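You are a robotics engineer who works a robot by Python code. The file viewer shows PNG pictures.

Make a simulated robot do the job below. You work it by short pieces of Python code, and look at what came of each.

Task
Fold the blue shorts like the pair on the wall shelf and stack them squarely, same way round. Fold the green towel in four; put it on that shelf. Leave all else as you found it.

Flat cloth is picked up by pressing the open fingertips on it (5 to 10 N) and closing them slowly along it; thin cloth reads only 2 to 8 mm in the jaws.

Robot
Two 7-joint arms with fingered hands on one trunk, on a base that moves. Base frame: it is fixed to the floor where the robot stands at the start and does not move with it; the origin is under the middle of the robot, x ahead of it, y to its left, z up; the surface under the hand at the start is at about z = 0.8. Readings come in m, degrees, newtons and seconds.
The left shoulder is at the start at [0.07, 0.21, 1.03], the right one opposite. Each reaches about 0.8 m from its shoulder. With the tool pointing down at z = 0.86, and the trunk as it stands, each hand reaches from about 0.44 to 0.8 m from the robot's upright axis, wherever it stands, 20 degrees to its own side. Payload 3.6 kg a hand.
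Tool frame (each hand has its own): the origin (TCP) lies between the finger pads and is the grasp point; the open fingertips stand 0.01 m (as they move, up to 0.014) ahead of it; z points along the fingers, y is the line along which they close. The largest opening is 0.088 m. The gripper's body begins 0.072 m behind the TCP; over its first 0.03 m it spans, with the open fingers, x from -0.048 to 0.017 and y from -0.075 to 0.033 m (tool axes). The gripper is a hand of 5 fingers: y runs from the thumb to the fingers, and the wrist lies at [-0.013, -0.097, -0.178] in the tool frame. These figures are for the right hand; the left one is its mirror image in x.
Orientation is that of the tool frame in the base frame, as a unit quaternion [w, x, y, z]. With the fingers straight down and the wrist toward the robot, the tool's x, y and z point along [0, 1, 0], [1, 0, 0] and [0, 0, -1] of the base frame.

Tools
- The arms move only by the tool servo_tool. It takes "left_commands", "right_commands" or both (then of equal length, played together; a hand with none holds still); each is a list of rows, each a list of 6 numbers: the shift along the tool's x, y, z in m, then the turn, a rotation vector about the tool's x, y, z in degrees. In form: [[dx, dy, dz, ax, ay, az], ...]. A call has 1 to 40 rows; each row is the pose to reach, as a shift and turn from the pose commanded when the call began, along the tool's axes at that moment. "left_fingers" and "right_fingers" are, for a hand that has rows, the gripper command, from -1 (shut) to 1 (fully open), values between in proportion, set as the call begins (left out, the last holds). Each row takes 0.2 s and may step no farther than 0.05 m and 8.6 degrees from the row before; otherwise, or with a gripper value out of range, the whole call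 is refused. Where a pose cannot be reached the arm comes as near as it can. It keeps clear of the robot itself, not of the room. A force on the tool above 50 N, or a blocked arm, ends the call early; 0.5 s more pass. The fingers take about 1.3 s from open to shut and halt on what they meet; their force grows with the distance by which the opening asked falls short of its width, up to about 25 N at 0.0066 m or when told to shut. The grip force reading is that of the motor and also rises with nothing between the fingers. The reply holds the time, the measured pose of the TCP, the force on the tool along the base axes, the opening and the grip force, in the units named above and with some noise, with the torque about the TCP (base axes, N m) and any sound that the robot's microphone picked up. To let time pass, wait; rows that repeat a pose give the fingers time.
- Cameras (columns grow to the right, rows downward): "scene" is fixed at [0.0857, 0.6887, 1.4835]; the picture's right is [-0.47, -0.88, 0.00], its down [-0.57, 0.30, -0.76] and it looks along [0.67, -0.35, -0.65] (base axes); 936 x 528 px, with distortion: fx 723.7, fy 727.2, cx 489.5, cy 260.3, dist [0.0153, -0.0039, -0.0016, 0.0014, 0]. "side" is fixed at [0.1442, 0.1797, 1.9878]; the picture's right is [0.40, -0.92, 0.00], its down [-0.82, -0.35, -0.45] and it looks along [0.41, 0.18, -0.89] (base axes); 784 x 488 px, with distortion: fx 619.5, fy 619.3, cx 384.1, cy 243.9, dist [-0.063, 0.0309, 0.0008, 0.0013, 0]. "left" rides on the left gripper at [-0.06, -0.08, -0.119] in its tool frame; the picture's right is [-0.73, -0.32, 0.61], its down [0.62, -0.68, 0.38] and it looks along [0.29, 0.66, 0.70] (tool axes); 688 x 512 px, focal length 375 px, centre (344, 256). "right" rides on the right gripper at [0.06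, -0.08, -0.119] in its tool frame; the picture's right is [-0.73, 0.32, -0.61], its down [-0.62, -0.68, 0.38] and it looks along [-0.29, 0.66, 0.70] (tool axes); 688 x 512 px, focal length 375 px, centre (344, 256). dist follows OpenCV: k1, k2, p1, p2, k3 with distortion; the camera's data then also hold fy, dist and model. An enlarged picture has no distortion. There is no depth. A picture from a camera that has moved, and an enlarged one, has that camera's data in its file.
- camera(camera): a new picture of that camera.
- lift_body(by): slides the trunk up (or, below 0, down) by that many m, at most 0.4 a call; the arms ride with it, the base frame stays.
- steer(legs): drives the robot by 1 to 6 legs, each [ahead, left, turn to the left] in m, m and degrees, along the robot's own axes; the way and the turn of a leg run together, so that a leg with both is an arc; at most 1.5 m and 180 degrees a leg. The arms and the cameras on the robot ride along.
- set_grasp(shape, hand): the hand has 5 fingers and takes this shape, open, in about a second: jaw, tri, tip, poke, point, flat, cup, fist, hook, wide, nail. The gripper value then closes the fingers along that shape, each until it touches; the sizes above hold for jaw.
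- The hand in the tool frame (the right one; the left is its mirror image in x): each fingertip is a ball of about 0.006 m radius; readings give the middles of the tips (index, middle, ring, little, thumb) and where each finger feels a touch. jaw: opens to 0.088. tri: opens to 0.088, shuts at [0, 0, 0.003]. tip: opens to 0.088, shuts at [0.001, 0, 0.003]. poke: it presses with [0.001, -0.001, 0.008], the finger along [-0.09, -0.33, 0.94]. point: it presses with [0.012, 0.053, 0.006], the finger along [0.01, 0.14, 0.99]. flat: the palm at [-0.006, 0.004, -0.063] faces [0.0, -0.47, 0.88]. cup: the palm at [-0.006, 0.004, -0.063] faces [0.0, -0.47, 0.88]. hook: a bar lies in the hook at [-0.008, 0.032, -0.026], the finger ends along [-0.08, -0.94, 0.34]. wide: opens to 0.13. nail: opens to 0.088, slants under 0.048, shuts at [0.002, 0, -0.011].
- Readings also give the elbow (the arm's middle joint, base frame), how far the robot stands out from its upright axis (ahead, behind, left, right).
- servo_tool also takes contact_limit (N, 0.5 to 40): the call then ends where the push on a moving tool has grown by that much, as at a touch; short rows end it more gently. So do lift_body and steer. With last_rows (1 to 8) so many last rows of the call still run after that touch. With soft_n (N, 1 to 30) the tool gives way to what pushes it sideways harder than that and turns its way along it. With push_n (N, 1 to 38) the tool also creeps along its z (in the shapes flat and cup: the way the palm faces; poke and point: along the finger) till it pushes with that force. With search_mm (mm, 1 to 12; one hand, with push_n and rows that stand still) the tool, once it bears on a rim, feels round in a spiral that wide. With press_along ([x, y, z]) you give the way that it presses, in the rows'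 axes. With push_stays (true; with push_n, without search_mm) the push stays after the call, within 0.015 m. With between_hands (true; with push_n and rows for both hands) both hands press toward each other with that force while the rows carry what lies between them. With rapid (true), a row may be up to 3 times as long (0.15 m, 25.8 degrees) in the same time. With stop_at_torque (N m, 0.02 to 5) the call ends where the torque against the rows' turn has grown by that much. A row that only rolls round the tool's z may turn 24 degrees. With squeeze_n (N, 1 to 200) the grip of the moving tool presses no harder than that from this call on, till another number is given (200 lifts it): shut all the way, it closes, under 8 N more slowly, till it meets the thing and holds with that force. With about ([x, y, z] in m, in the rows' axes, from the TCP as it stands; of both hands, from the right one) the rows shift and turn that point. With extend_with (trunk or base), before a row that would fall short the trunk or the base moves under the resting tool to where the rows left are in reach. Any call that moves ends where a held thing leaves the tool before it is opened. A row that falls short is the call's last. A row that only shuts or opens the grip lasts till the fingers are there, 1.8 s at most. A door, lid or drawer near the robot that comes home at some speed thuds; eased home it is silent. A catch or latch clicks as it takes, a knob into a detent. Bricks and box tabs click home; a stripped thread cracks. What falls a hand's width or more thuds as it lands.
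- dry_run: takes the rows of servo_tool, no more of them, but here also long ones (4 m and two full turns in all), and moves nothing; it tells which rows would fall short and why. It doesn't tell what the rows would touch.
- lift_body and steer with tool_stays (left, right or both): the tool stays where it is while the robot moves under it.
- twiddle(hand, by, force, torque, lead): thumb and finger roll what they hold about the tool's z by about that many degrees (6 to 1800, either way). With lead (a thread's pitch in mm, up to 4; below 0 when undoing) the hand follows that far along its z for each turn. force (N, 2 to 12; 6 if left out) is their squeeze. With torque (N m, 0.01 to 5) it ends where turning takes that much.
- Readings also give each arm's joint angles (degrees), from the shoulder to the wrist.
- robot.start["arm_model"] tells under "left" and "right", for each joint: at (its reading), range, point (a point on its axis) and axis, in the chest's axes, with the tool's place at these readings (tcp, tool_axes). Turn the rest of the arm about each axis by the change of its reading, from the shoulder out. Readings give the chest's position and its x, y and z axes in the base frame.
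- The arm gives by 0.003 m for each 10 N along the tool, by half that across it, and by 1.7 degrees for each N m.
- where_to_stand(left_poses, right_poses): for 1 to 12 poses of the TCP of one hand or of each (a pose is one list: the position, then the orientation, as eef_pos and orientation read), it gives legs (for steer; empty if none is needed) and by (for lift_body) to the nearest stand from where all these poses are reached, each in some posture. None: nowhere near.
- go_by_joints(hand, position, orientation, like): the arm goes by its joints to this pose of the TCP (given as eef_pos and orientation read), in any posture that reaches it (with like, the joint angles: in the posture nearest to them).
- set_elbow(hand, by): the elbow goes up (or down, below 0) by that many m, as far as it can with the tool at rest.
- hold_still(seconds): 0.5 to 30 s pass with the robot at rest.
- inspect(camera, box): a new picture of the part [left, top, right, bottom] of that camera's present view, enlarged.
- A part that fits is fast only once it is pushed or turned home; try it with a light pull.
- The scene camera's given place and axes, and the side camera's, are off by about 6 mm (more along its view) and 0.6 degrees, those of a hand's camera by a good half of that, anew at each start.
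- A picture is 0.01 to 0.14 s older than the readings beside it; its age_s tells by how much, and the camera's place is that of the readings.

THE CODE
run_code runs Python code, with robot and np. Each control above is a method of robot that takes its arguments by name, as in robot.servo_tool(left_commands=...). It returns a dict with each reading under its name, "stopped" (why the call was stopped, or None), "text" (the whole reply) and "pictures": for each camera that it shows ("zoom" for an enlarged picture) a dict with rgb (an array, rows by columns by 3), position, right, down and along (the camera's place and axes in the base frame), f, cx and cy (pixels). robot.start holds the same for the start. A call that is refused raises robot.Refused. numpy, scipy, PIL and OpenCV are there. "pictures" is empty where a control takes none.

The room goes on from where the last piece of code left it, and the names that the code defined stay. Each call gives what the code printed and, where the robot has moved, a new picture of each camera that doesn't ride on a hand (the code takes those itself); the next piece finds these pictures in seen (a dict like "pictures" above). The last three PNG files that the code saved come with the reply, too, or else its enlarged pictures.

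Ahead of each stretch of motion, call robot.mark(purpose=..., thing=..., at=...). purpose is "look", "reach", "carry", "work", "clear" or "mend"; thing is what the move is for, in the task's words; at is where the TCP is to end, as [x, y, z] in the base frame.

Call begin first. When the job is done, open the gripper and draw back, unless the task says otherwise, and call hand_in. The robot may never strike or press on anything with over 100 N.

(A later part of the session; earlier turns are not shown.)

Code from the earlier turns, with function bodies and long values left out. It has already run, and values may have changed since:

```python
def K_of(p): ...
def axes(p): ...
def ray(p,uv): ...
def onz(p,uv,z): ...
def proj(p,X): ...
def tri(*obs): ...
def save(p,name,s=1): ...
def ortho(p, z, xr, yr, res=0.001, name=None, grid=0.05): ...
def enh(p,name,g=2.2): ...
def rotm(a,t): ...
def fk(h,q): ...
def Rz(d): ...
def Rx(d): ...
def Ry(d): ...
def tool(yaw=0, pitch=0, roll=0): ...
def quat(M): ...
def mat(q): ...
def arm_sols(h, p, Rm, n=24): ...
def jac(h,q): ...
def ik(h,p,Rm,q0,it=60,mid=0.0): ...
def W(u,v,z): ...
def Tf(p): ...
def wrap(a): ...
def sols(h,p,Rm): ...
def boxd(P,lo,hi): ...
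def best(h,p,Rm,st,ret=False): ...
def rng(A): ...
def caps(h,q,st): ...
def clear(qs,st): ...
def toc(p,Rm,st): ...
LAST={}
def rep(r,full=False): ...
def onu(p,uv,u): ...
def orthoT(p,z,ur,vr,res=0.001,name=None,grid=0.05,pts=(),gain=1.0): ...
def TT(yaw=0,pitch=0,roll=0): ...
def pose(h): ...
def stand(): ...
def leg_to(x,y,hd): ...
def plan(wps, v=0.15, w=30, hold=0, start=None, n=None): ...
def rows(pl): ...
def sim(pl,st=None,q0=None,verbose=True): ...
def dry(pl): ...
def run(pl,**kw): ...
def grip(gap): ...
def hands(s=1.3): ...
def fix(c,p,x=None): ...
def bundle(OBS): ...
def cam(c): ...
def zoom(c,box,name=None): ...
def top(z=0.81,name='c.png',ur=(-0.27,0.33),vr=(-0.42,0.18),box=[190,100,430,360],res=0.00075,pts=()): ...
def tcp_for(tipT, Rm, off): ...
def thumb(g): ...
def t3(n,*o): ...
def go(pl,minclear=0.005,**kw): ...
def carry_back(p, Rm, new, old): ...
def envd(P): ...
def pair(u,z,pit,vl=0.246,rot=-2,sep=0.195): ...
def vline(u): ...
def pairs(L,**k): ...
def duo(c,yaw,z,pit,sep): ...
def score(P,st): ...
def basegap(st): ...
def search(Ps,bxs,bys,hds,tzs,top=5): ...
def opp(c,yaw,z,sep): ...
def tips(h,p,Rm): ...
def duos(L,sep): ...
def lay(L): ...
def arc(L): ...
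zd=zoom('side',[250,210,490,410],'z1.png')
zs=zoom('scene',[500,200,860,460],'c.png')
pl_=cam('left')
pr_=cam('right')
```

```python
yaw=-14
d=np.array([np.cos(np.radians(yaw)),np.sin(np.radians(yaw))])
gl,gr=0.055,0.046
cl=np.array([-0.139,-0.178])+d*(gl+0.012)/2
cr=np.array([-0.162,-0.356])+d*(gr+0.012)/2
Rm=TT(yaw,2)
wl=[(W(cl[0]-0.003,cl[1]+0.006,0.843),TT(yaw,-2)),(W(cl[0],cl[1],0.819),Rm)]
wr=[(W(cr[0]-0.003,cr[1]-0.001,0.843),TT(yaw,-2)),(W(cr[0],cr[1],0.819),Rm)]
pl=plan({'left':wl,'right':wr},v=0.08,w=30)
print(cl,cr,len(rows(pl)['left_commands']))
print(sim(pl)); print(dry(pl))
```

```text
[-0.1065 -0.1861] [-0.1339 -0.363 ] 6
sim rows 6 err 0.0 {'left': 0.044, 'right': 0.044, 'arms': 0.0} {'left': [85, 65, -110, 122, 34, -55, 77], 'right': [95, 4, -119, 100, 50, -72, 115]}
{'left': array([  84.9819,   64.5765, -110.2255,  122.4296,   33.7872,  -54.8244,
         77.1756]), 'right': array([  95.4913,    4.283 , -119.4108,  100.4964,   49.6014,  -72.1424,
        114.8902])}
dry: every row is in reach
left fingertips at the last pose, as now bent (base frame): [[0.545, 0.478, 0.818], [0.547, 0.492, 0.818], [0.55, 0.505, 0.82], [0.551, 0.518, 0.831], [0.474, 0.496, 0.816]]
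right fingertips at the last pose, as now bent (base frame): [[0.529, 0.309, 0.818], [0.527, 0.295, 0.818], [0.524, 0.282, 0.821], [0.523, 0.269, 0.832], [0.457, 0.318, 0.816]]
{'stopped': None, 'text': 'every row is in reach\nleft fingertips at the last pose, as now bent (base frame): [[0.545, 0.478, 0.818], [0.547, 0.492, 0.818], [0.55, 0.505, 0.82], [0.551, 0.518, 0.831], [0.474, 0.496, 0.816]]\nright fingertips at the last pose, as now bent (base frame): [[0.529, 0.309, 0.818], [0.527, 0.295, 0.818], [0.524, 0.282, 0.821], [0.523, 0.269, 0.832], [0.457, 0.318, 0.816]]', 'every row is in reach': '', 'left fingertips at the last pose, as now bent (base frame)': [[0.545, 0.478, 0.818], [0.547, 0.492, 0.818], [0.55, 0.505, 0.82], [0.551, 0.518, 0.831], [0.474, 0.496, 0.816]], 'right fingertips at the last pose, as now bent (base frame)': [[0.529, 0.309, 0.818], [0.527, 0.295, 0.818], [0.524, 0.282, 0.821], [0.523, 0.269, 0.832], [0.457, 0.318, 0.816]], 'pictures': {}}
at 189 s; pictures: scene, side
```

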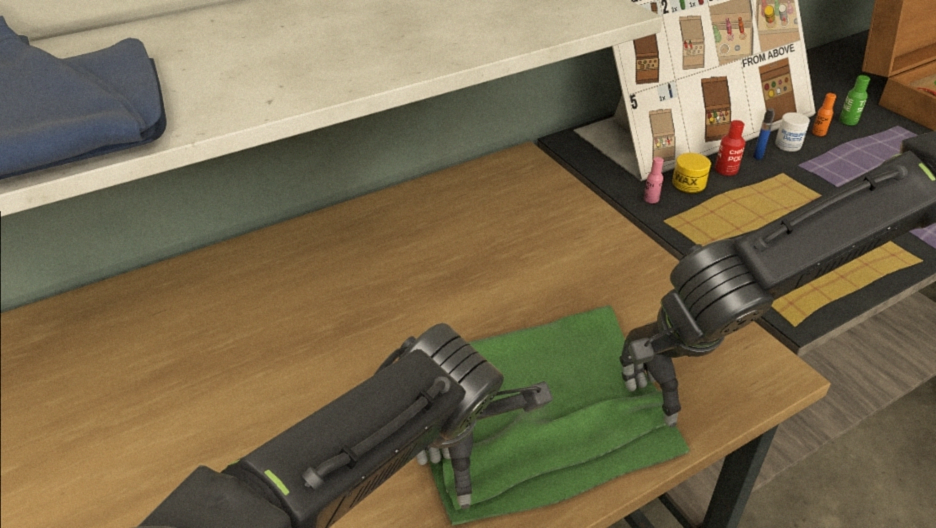

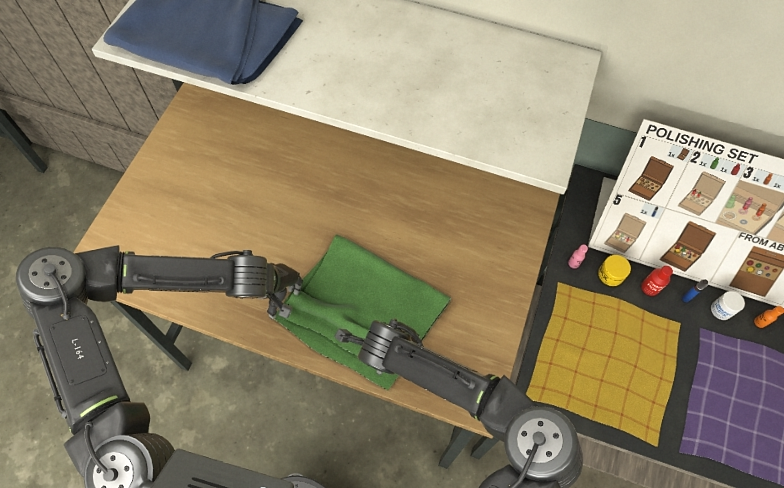

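```python
robot.mark(purpose='mend',thing='green towel',at=list(map(float,wr[-1][0])))
r=go(pl,minclear=-0.005,left_fingers=grip(gl),right_fingers=grip(gr))
H=hands()
```

```text
sim rows 6 err 0.0 {'left': 0.044, 'right': 0.044, 'arms': 0.0} {'left': [85, 65, -110, 122, 34, -55, 77], 'right': [95, 4, -119, 100, 50, -72, 115]}
t 191.2 stopped None base [0.0021, 0.3234, -7.6] chest z 1.1219
  left T [-0.1063 -0.186   0.8197] F [-0.7, -0.4, 0.3] gap 0.0545 grip 0.1 q [93, 64, -120, 124, 32, -54, 83]
  right T [-0.1342 -0.3632  0.8196] F [1.3, -3.0, -1.1] gap 0.0456 grip 0.0 q [94, 6, -118, 102, 48, -74, 115]
at 191 s; pictures: scene, side, a.png, b.png
```

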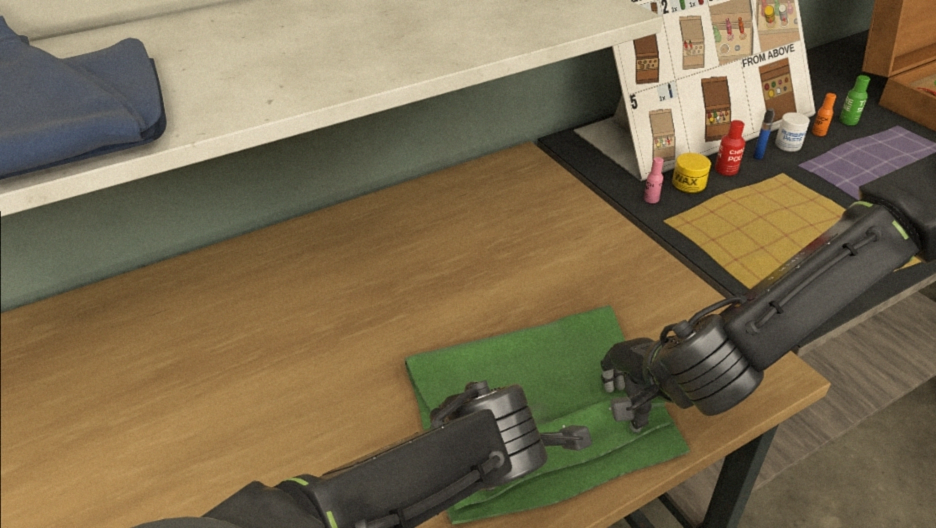

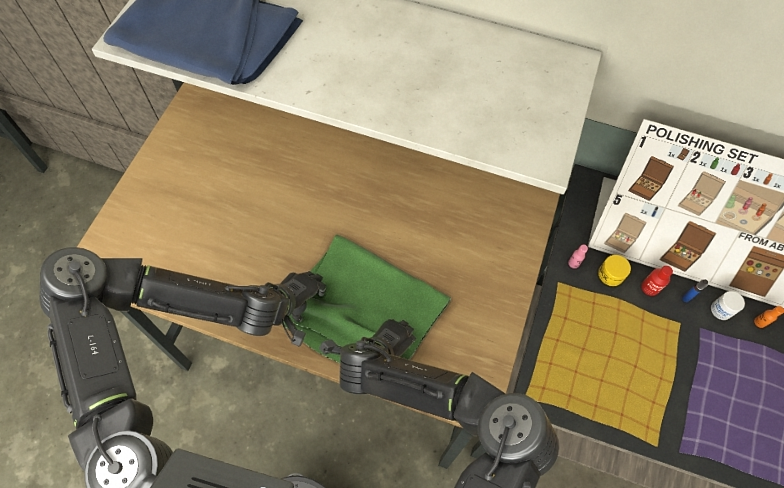

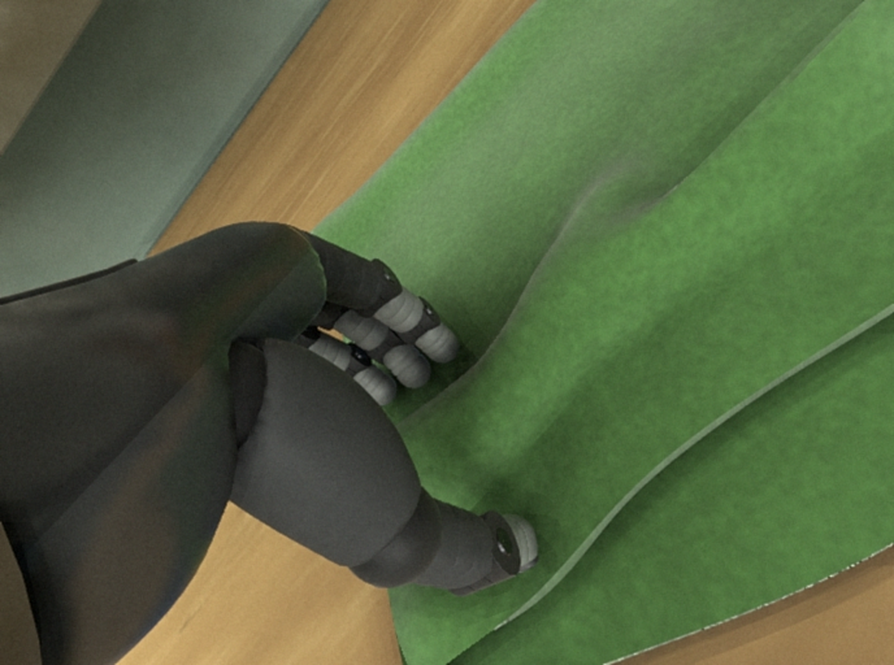

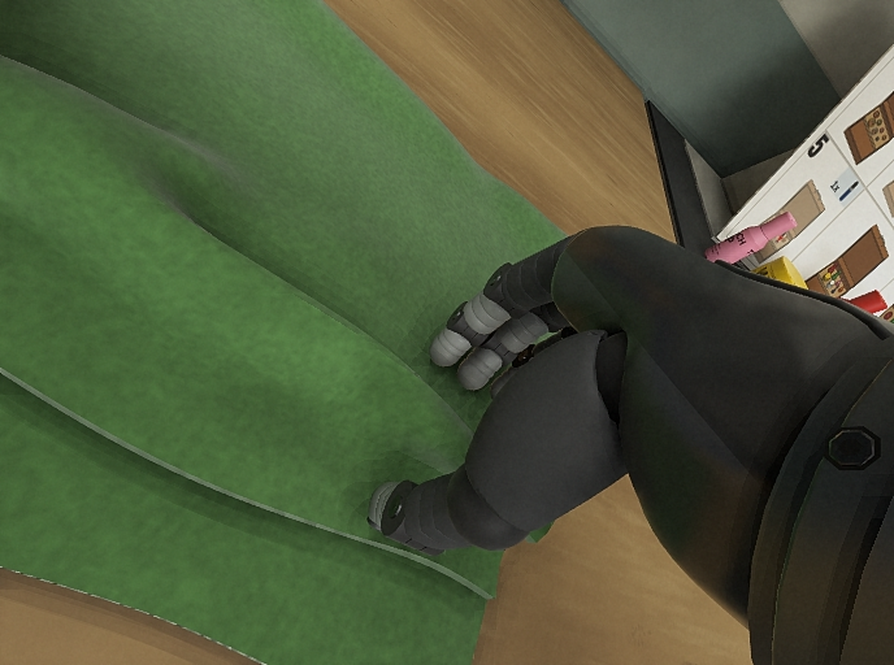

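```python
robot.mark(purpose='mend',thing='green towel',at=list(map(float,W(cr[0]-0.02,cr[1]+0.005,0.813))))
z6=[[0]*6]
r=robot.servo_tool(left_commands=z6*3,right_commands=z6*3,push_n=4);rep(r)
n=5
L=[[0,-0.0155*min(1,(i+1)/4),0,0,0,0] for i in range(n)]
Rr=[[0,-0.020*min(1,(i+1)/4),0,0,0,0] for i in range(n)]
r=robot.servo_tool(left_commands=L,right_commands=Rr,push_n=4,left_fingers=grip(0.086),right_fingers=grip(0.086));rep(r)
H=hands()
```

```text
t 192.1 stopped None base [0.0021, 0.3234, -7.6] chest z 1.122
  left T [-0.1063 -0.1862  0.8173] F [-0.3, -0.9, 2.7] gap 0.0548 grip 0.1 q [93, 64, -120, 124, 32, -53, 83]
  right T [-0.134  -0.3632  0.8161] F [2.0, -3.1, 1.9] gap 0.0455 grip 0.1 q [94, 5, -118, 102, 47, -74, 115]
t 193.7 stopped None base [0.0021, 0.3234, -7.6] chest z 1.1221
  left T [-0.1217 -0.1824  0.8152] F [0.1, -0.9, 4.6] gap 0.0809 grip 2.1 q [92, 66, -120, 127, 29, -55, 84]
  right T [-0.1535 -0.3584  0.8126] F [2.3, -2.5, 4.5] gap 0.0856 grip 4.2 q [93, 5, -118, 105, 46, -76, 118]
at 194 s; pictures: scene, side, a.png, b.png
```

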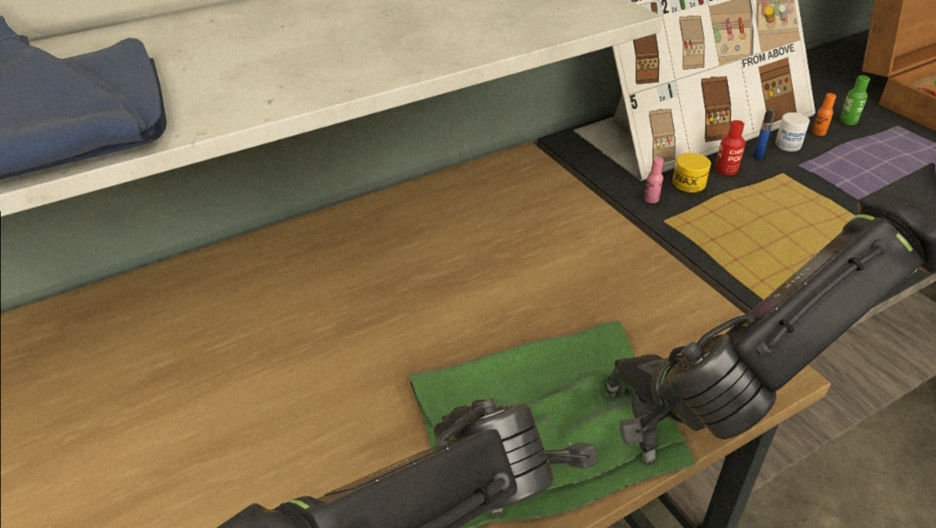

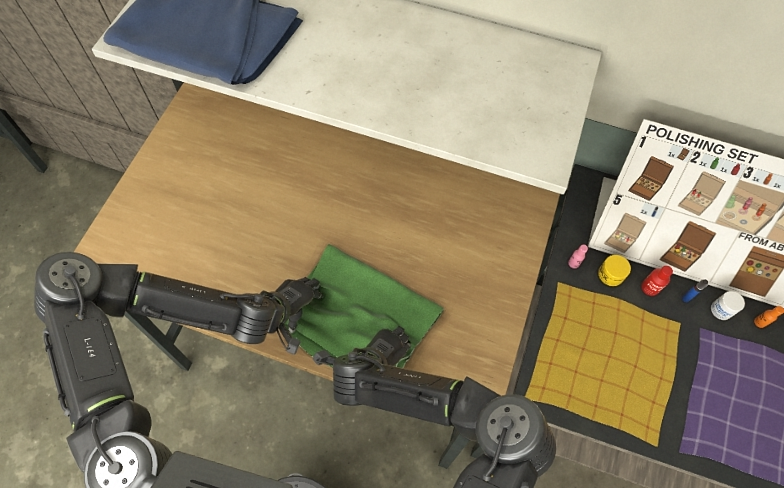

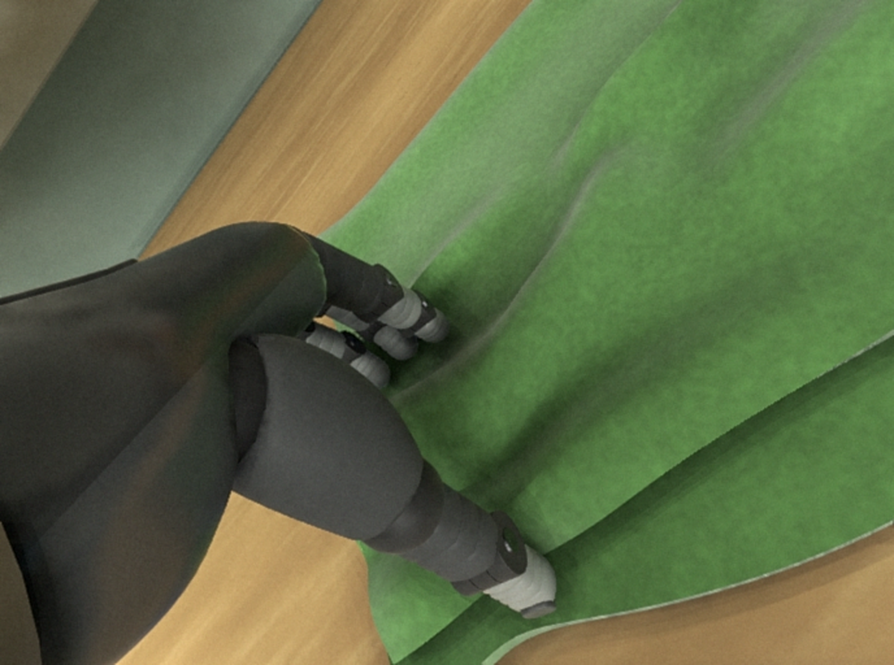

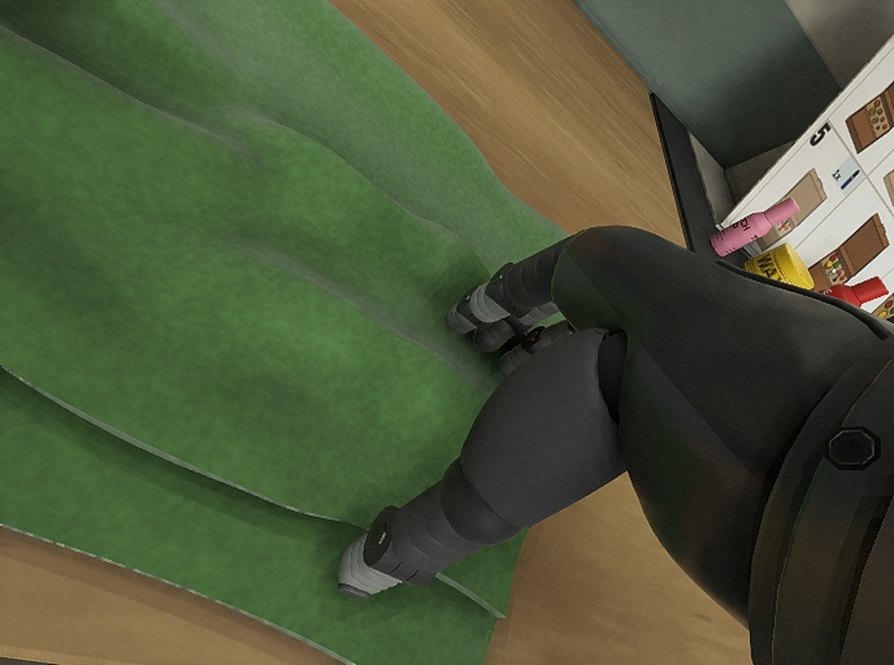

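```python
pl_=cam('left');pr_=cam('right')
orthoT(pl_,0.81,(-0.26,0.06),(-0.46,-0.10),0.0005,'a.png',grid=0.02,gain=1.2)
orthoT(pr_,0.81,(-0.26,0.06),(-0.46,-0.10),0.0005,'b.png',grid=0.02,gain=1.2)
zd=zoom('side',[250,210,490,410]);orthoT(zd,0.808,(-0.26,0.1),(-0.50,-0.08),0.0005,'c.png',grid=0.02)
print(LAST['text'] if isinstance(LAST,dict) and 'text' in LAST else LAST.keys())
```

```text
dict_keys(['stopped', 'clock', 'left_eef_pos', 'left_orientation', 'left_wrist_force', 'left_torque', 'left_finger_gap', 'left_grasp_force', 'left_shape', 'left_fingertips', 'left_joint angles', 'left_elbow', 'right_eef_pos', 'right_orientation', 'right_wrist_force', 'right_torque', 'right_finger_gap', 'right_grasp_force', 'right_shape', 'right_fingertips', 'right_joint angles', 'right_elbow', 'trunk travel left (down, up)', 'robot x, y, heading', 'stands out', 'chest position', 'chest axes', "left joints allow a turn about the tool's z of", "right joints allow a turn about the tool's z of", 'left_mean force', 'right_mean force', 'right_touch', 'stopped in row 4 (right hand)'])
at 194 s; pictures: a.png, b.png, c.png
```

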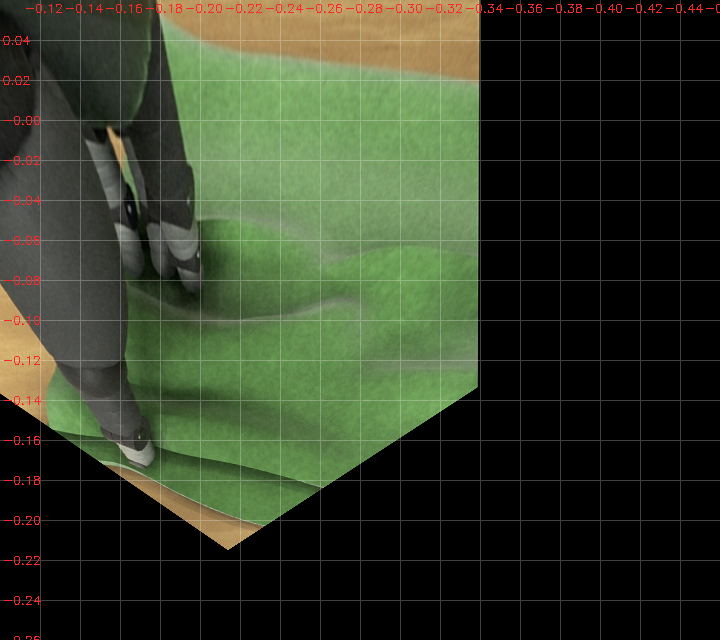

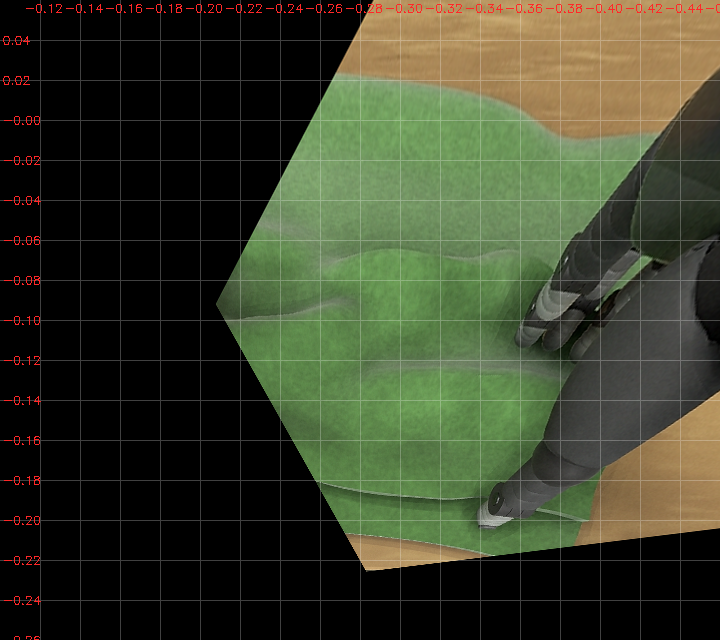

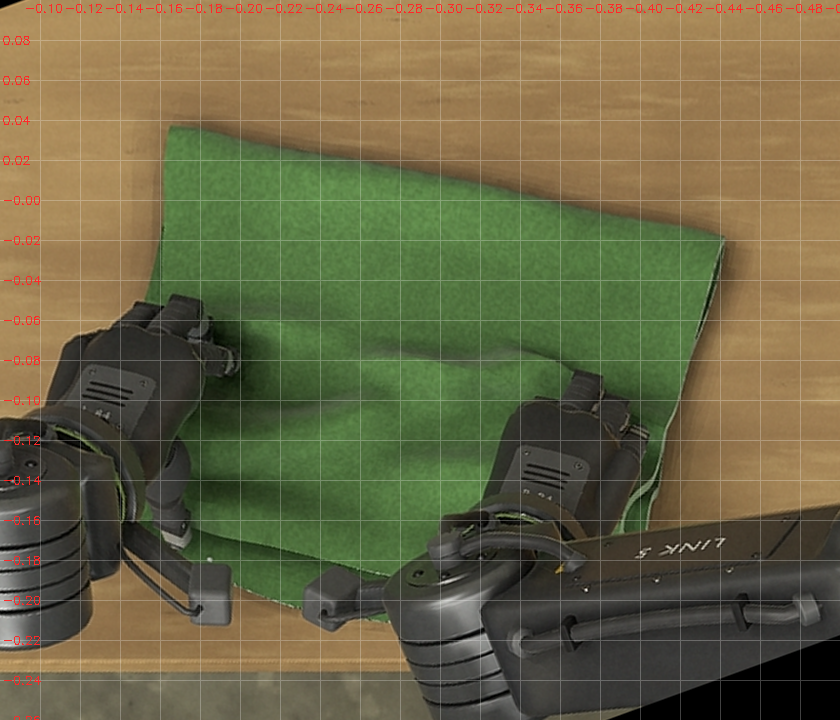

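```python
yaw=-14;gap=0.05
Rm=TT(yaw,-14)
offL=np.array([0.009,gap/2+0.006,0.004]);offR=np.array([-0.009,gap/2+0.006,0.004])
def tp(uv,z,off): return W(uv[0],uv[1],z)-Rm@off
sl=np.array([-0.022,-0.208]);sr=np.array([-0.052,-0.378])
el=sl-d*0.145;er=sr-d*0.150
print(el,er)
up=lambda h:(pose(h)[0]+np.array([0,0,0.027]),TT(yaw,-2))
wl=[up('left'),(tp(sl,0.843,offL),Rm)]
wr=[up('right'),(tp(sr,0.843,offR),Rm)]
pl1=plan({'left':wl,'right':wr},v=0.12,w=30)
wl2=wl+[(tp(sl,0.818,offL),Rm),(tp(el,0.818,offL),Rm)]
wr2=wr+[(tp(sr,0.818,offR),Rm),(tp(er,0.818,offR),Rm)]
pl2=plan({'left':wl2,'right':wr2},v=0.12,w=30)
sim(pl2);print(dry(pl2)['text'])
```

```text
[-0.1627 -0.1729] [-0.1975 -0.3417]
sim rows 13 err 0.0 {'left': 0.055, 'right': 0.052, 'arms': -0.025} {'left': [86, 69, -107, 132, 52, -66, 70], 'right': [97, 3, -115, 108, 67, -73, 115]}
dry: every row is in reach
left fingertips at the last pose, as now bent (base frame): [[0.463, 0.483, 0.813], [0.469, 0.497, 0.813], [0.467, 0.511, 0.817], [0.472, 0.523, 0.829], [0.38, 0.504, 0.836]]
right fingertips at the last pose, as now bent (base frame): [[0.445, 0.34, 0.814], [0.444, 0.326, 0.813], [0.437, 0.314, 0.818], [0.437, 0.3, 0.829], [0.357, 0.353, 0.837]]
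every row is in reach
left fingertips at the last pose, as now bent (base frame): [[0.463, 0.483, 0.813], [0.469, 0.497, 0.813], [0.467, 0.511, 0.817], [0.472, 0.523, 0.829], [0.38, 0.504, 0.836]]
right fingertips at the last pose, as now bent (base frame): [[0.445, 0.34, 0.814], [0.444, 0.326, 0.813], [0.437, 0.314, 0.818], [0.437, 0.3, 0.829], [0.357, 0.353, 0.837]]
at 194 s; pictures: scene, side
```

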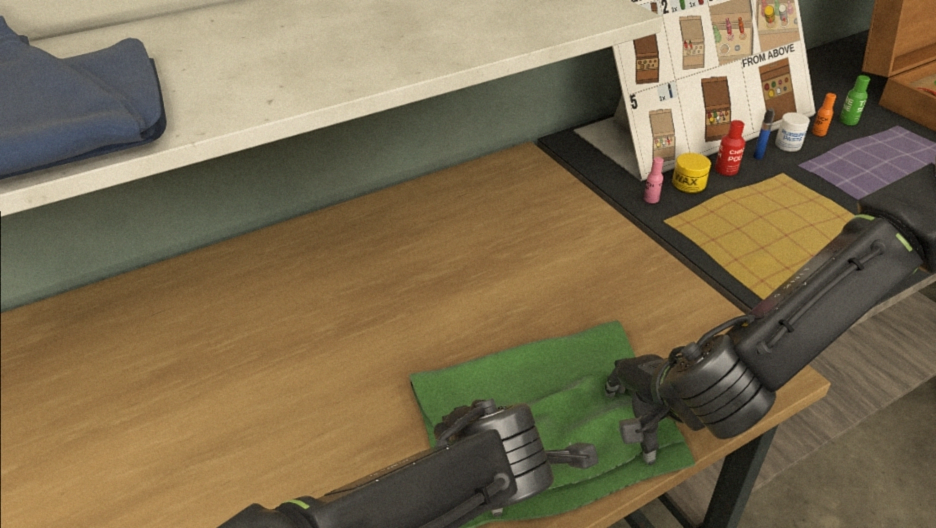

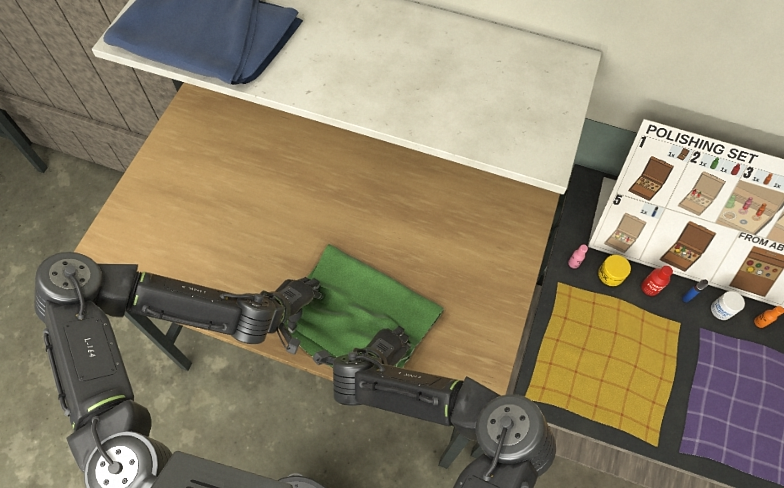

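```python
sl=np.array([-0.020,-0.195]);sr=np.array([-0.055,-0.392])
el=sl-d*0.145;er=sr-d*0.150
wl=[up('left'),(tp(sl,0.840,offL),Rm)]
wr=[up('right'),(tp(sr,0.840,offR),Rm)]
pl1=plan({'left':wl,'right':wr},v=0.12,w=30)
robot.mark(purpose='mend',thing='green towel',at=list(map(float,wr[-1][0])))
r=go(pl1,minclear=-0.005)
H=hands()
zd=zoom('side',[250,210,490,410]);orthoT(zd,0.808,(-0.26,0.1),(-0.50,-0.08),0.0005,'c.png',grid=0.02)
```

```text
sim rows 6 err 0.0 {'left': 0.053, 'right': 0.05, 'arms': 0.0} {'left': [93, 52, -109, 100, 71, -59, 52], 'right': [95, 5, -111, 79, 75, -66, 84]}
t 196.3 stopped None base [0.0021, 0.3234, -7.6] chest z 1.1218
  left T [-0.0496 -0.1965  0.849 ] F [0.2, 0.4, -0.2] gap 0.0859 grip 0.1 q [99, 52, -116, 102, 72, -56, 54]
  right T [-0.0808 -0.3762  0.8498] F [1.4, -2.3, -2.9] gap 0.0859 grip 0.1 q [96, 6, -112, 81, 75, -66, 85]
at 196 s; pictures: scene, side, a.png, b.png, c.png
```

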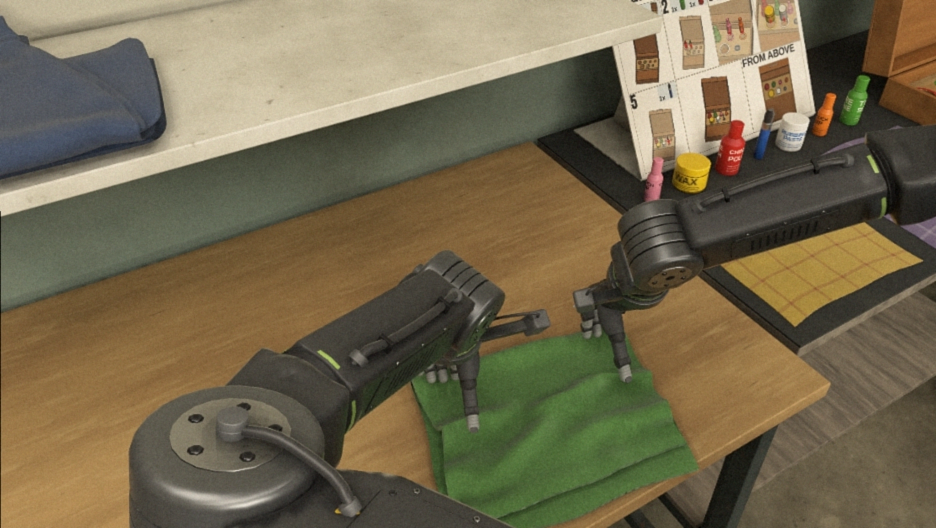

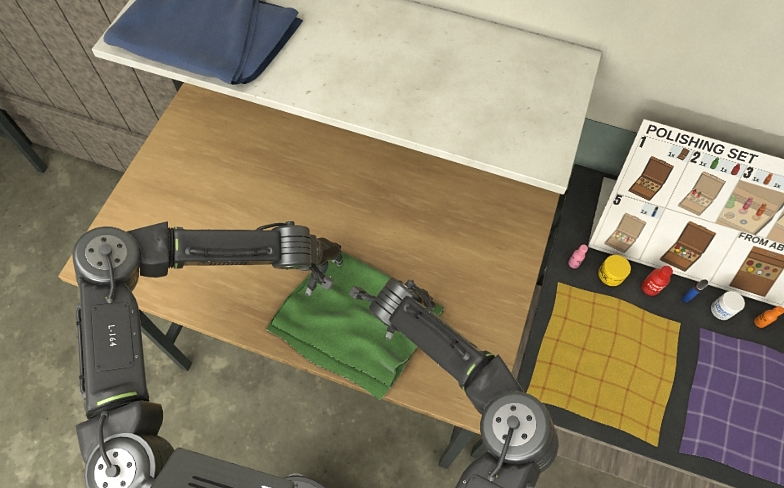

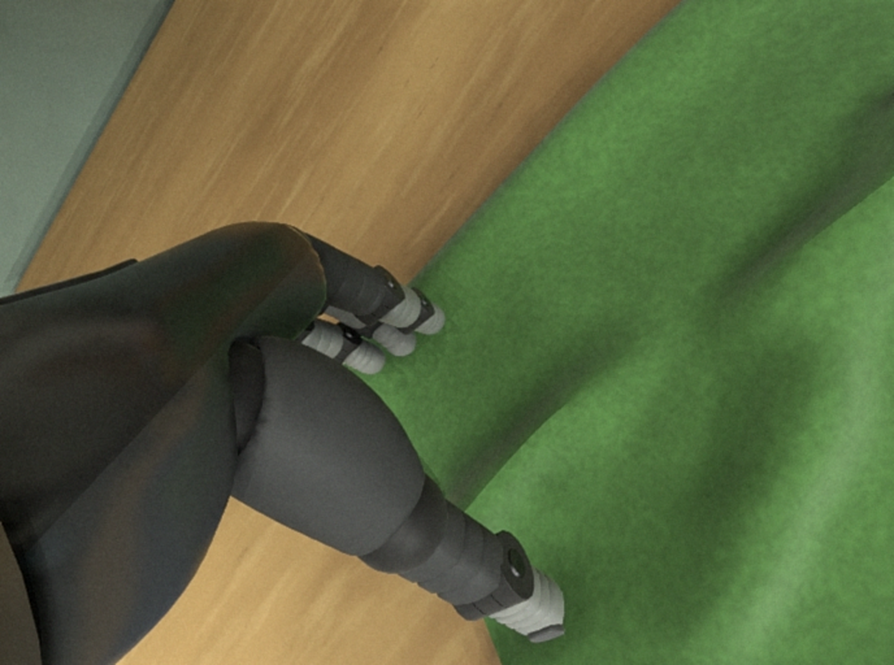

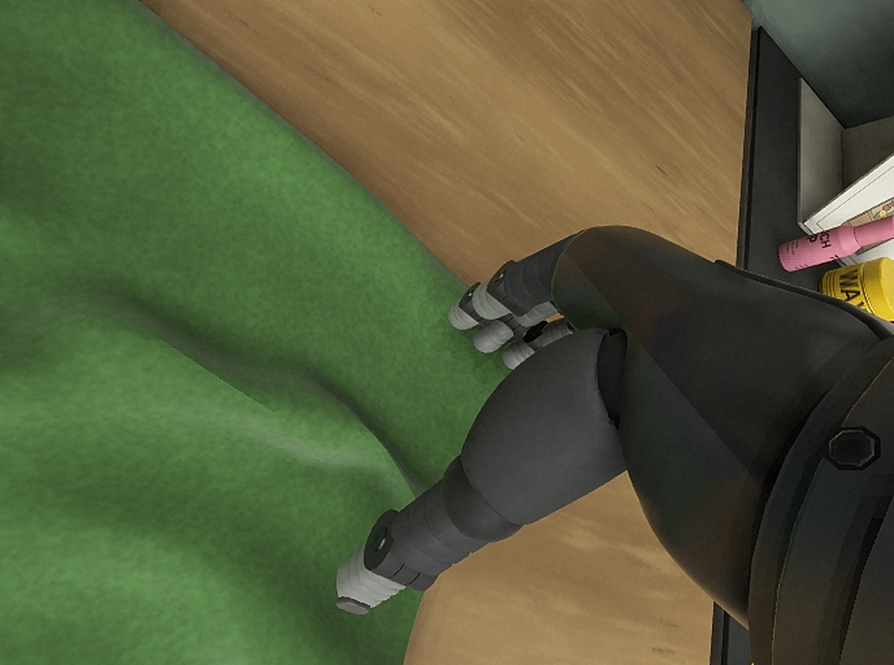

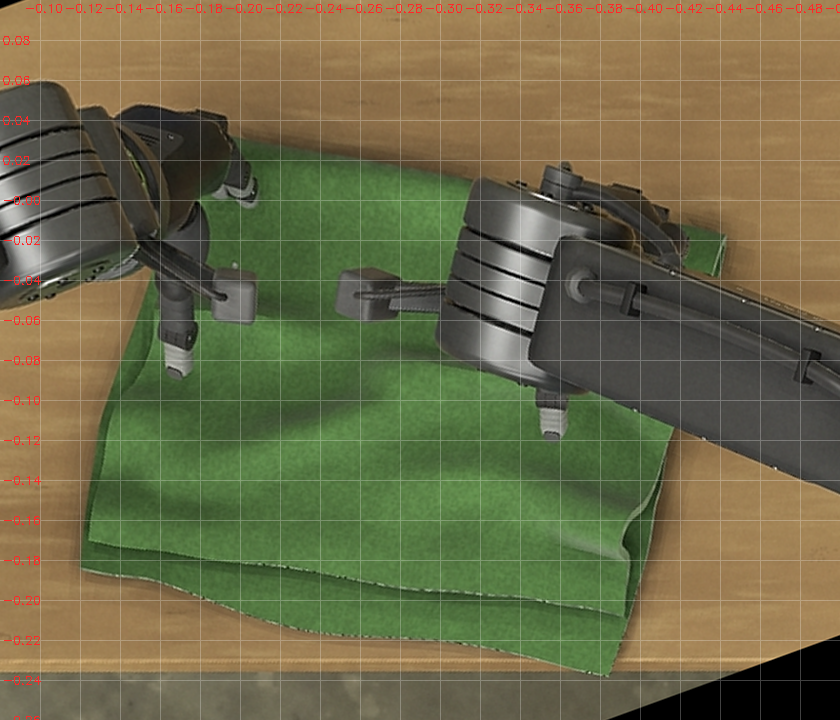

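```python
offL=np.array([0.009,0.049,0.003]);offR=np.array([-0.009,0.049,0.003])
print([np.round(Tf(np.array(t)),4) for t in LAST['left_fingertips']] if isinstance(LAST['left_fingertips'],list) else LAST['left_fingertips'])
zs_=0.8175
sl=np.array([-0.018,-0.196]);sr=np.array([-0.052,-0.393])
wl=[(tp(sl,zs_,offL),Rm),(tp(sl-d*0.07,zs_,offL),Rm)]
wr=[(tp(sr,zs_,offR),Rm),(tp(sr-d*0.07,zs_,offR),Rm)]
pl1=plan({'left':wl,'right':wr},v=0.07,w=30)
robot.mark(purpose='mend',thing='green towel',at=list(map(float,tp(sr-d*0.15,zs_,offR))))
r=go(pl1,minclear=-0.005)
H=hands()
zd=zoom('side',[250,210,490,410]);orthoT(zd,0.808,(-0.26,0.1),(-0.50,-0.08),0.0005,'c.png',grid=0.02)
```

```text
[array([-0.6464, -0.5975,  0.0032]), array([-0.6306, -0.5976,  0.0025]), array([-0.6181, -0.5986, -0.0001]), array([-0.6043, -0.6023, -0.0154]), array([-0.6458, -0.6947,  0.0021])]
sim rows 8 err 0.0 {'left': 0.058, 'right': 0.058, 'arms': 0.003} {'left': [90, 64, -108, 120, 59, -62, 62], 'right': [96, 7, -114, 99, 68, -69, 102]}
t 198.7 stopped None base [0.0021, 0.3234, -7.6] chest z 1.1203
  left T [-0.1332 -0.1758  0.8319] F [1.0, -0.1, -0.4] gap 0.086 grip 0.2 q [101, 62, -122, 122, 59, -58, 68]
  right T [-0.1626 -0.3563  0.831 ] F [3.0, -3.2, -2.0] gap 0.0858 grip 0.1 q [96, 8, -113, 100, 67, -71, 103]
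at 199 s; pictures: scene, side, a.png, b.png, c.png
```

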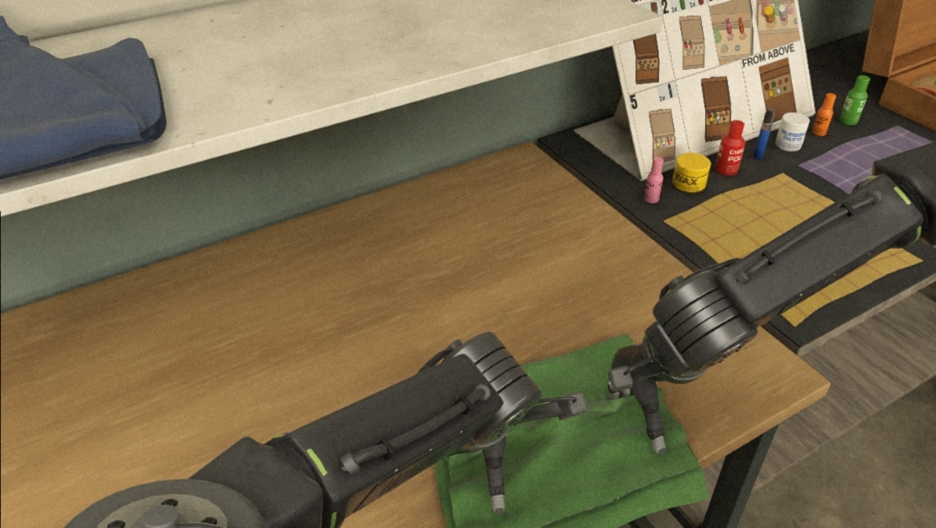

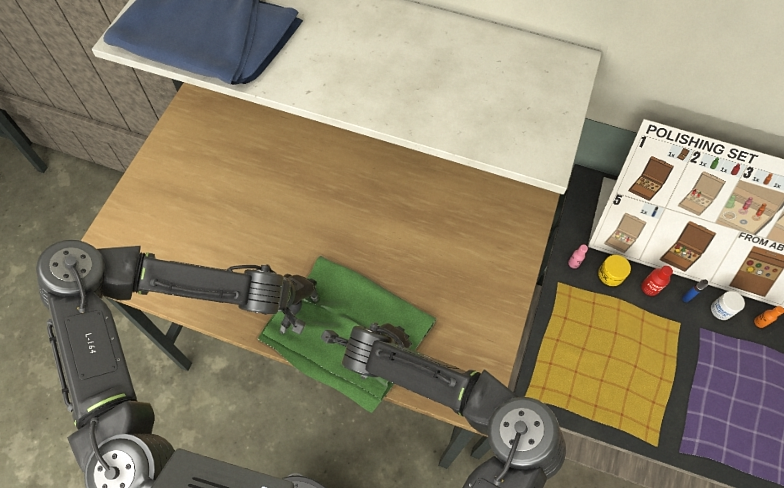

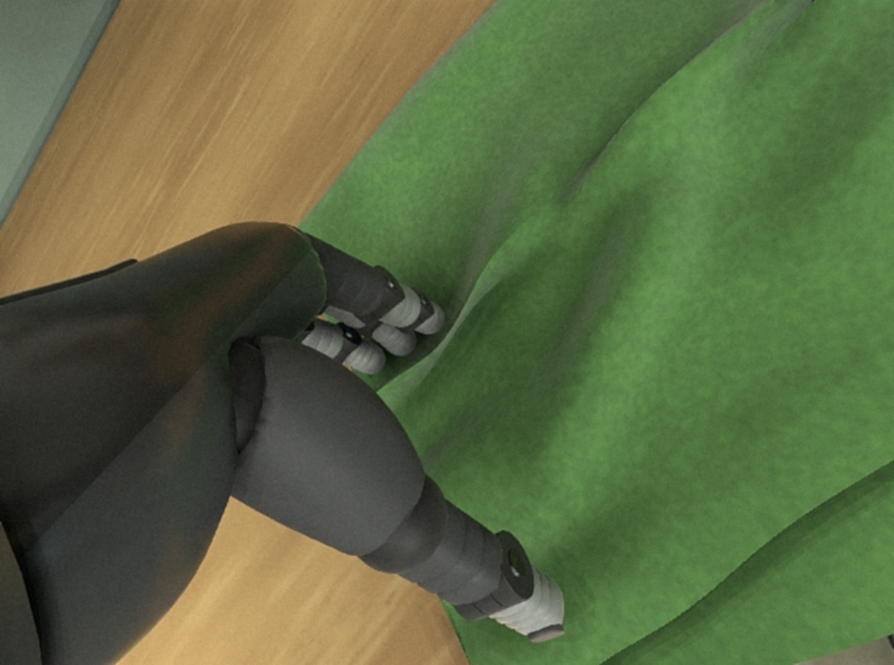

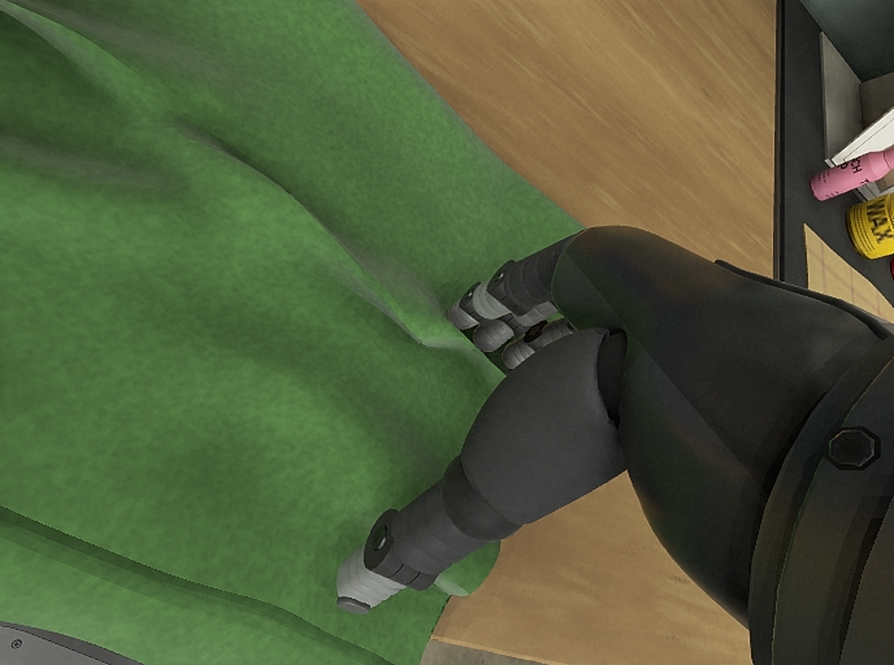

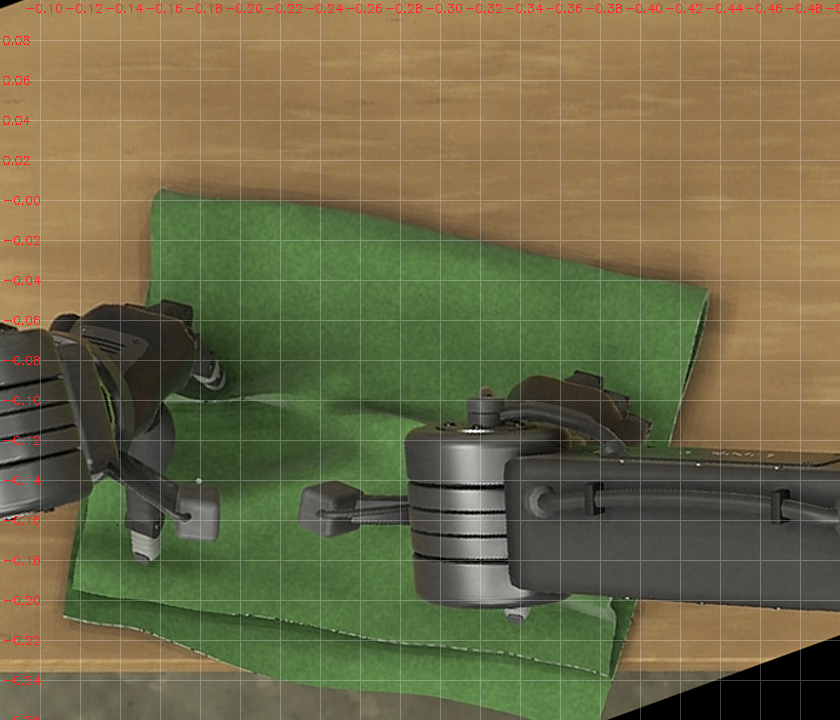

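```python
print(duo(np.array([0,-0.3]),-10,0.82,0,0.2))
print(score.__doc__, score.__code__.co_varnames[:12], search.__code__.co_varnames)
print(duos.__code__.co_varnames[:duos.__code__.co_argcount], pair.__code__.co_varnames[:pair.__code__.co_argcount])
import dis
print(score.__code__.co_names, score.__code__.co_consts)
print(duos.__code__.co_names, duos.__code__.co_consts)
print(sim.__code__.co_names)
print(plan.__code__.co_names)
```

```text
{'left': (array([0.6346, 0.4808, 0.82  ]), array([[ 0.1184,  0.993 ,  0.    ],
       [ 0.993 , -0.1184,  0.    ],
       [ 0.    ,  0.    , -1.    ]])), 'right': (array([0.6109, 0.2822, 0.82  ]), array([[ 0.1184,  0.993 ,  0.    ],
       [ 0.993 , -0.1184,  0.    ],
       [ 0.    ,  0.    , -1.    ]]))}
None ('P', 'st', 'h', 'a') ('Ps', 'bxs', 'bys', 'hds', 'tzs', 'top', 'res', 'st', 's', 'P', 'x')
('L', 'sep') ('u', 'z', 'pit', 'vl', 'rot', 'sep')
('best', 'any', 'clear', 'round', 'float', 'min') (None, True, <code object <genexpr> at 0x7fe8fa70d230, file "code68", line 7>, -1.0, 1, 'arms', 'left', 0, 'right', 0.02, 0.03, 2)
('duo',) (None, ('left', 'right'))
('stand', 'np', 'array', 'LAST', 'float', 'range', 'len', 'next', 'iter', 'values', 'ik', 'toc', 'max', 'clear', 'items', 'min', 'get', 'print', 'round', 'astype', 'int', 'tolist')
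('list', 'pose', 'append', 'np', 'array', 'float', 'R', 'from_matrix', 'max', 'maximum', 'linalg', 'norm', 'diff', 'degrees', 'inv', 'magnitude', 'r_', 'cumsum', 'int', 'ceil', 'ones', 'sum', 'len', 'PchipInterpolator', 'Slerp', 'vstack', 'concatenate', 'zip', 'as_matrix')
at 199 s; pictures: none, as the robot has not moved
```

```python
st0=stand()
def ev(y): return np.array([np.cos(np.radians(y)),np.sin(np.radians(y))])
for ry in [-35,-45,-55,25,35]:
  for cen in [(-0.03,-0.28),(-0.02,-0.22),(-0.02,-0.33)]:
    cen=np.array(cen);e=ev(ry)
    Ps=[duo(cen-0.10*e,ry,0.965,-8,0.2),duo(cen-0.02*e,ry,0.89,-8,0.2),duo(cen+0.035*e,ry,0.82,0,0.2)]
    y2=ry+90 if ry<0 else ry-90
    P2=[duo(cen,y2,0.815,0,0.17),duo(cen,y2,0.96,10,0.17)]
    print(ry,cen,[score(P,st0) for P in Ps],'|',[score(P,st0) for P in P2])
```

```text
-35 [-0.03 -0.28] [0.78, 0.98, 0.97] | [-1.0, 0.07]
-35 [-0.02 -0.22] [0.23, 0.44, 0.48] | [-1.0, -1.0]
-35 [-0.02 -0.33] [1.13, 1.19, 1.07] | [-1.0, 0.19]
-45 [-0.03 -0.28] [0.34, 0.65, 0.71] | [0.37, 0.1]
-45 [-0.02 -0.22] [-1.0, 0.2, 0.17] | [-1.0, 0.04]
-45 [-0.02 -0.33] [0.7, 1.01, 0.81] | [0.37, 0.26]
-55 [-0.03 -0.28] [-1.0, 0.44, 0.43] | [0.4, 0.24]
-55 [-0.02 -0.22] [-1.0, -1.0, -1.0] | [0.31, 0.32]
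-55 [-0.02 -0.33] [0.38, 0.8, 0.62] | [0.37, 0.3]
25 [-0.03 -0.28] [0.57, 0.82, 0.84] | [-1.0, -1.0]
25 [-0.02 -0.22] [0.86, 0.85, -1.0] | [-1.0, -1.0]
25 [-0.02 -0.33] [0.84, 0.86, 0.84] | [0.15, -1.0]
35 [-0.03 -0.28] [0.7, 0.67, -1.0] | [0.13, -1.0]
35 [-0.02 -0.22] [0.4, 0.48, -1.0] | [-1.0, -1.0]
35 [-0.02 -0.33] [0.77, 0.72, -1.0] | [0.33, 0.2]
at 199 s; pictures: none, as the robot has not moved
```

```python
yaw=-11;d=ev(yaw);g=0.056
fl=np.array([-0.009,-0.199]);fr=np.array([-0.046,-0.392])   # middle fingertips
Rm=TT(yaw,0)
oL=np.array([0.009,g/2+0.006,0]);oR=np.array([-0.009,g/2+0.006,0])
PL=W(*fl,0.83)-Rm@oL;PR=W(*fr,0.83)-Rm@oR
up=lambda h:(pose(h)[0]+np.array([0.015,-0.002,0.018]),TT(-13,-10))
wl=[up('left'),(PL+[-0.008,0,0.015],TT(yaw,-2)),(PL,Rm)]
wr=[up('right'),(PR+[-0.008,0,0.015],TT(yaw,-2)),(PR,Rm)]
pl1=plan({'left':wl,'right':wr},v=0.10,w=30)
print(Tf(PL),Tf(PR))
robot.mark(purpose='mend',thing='green towel',at=list(map(float,PR)))
r=go(pl1,minclear=-0.005,left_fingers=grip(g),right_fingers=grip(g))
H=hands()
zd=zoom('side',[250,210,490,410]);orthoT(zd,0.808,(-0.28,0.08),(-0.50,-0.08),0.0005,'c.png',grid=0.02)
```

```text
[-0.0441 -0.2013  0.83  ] [-0.0777 -0.3767  0.83  ]
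sim rows 7 err 0.0 {'left': 0.055, 'right': 0.055, 'arms': -0.001} {'left': [88, 56, -108, 108, 45, -54, 71], 'right': [94, 6, -116, 89, 54, -65, 99]}
t 200.5 stopped None base [0.0021, 0.3234, -7.6] chest z 1.1221
  left T [-0.044  -0.2021  0.8298] F [0.2, 0.0, -0.1] gap 0.0567 grip 0.1 q [94, 55, -117, 110, 45, -52, 76]
  right T [-0.0776 -0.3758  0.8301] F [1.4, -2.4, -1.0] gap 0.0572 grip 0.1 q [95, 6, -117, 90, 54, -64, 101]
at 201 s; pictures: scene, side, a.png, b.png, c.png
```

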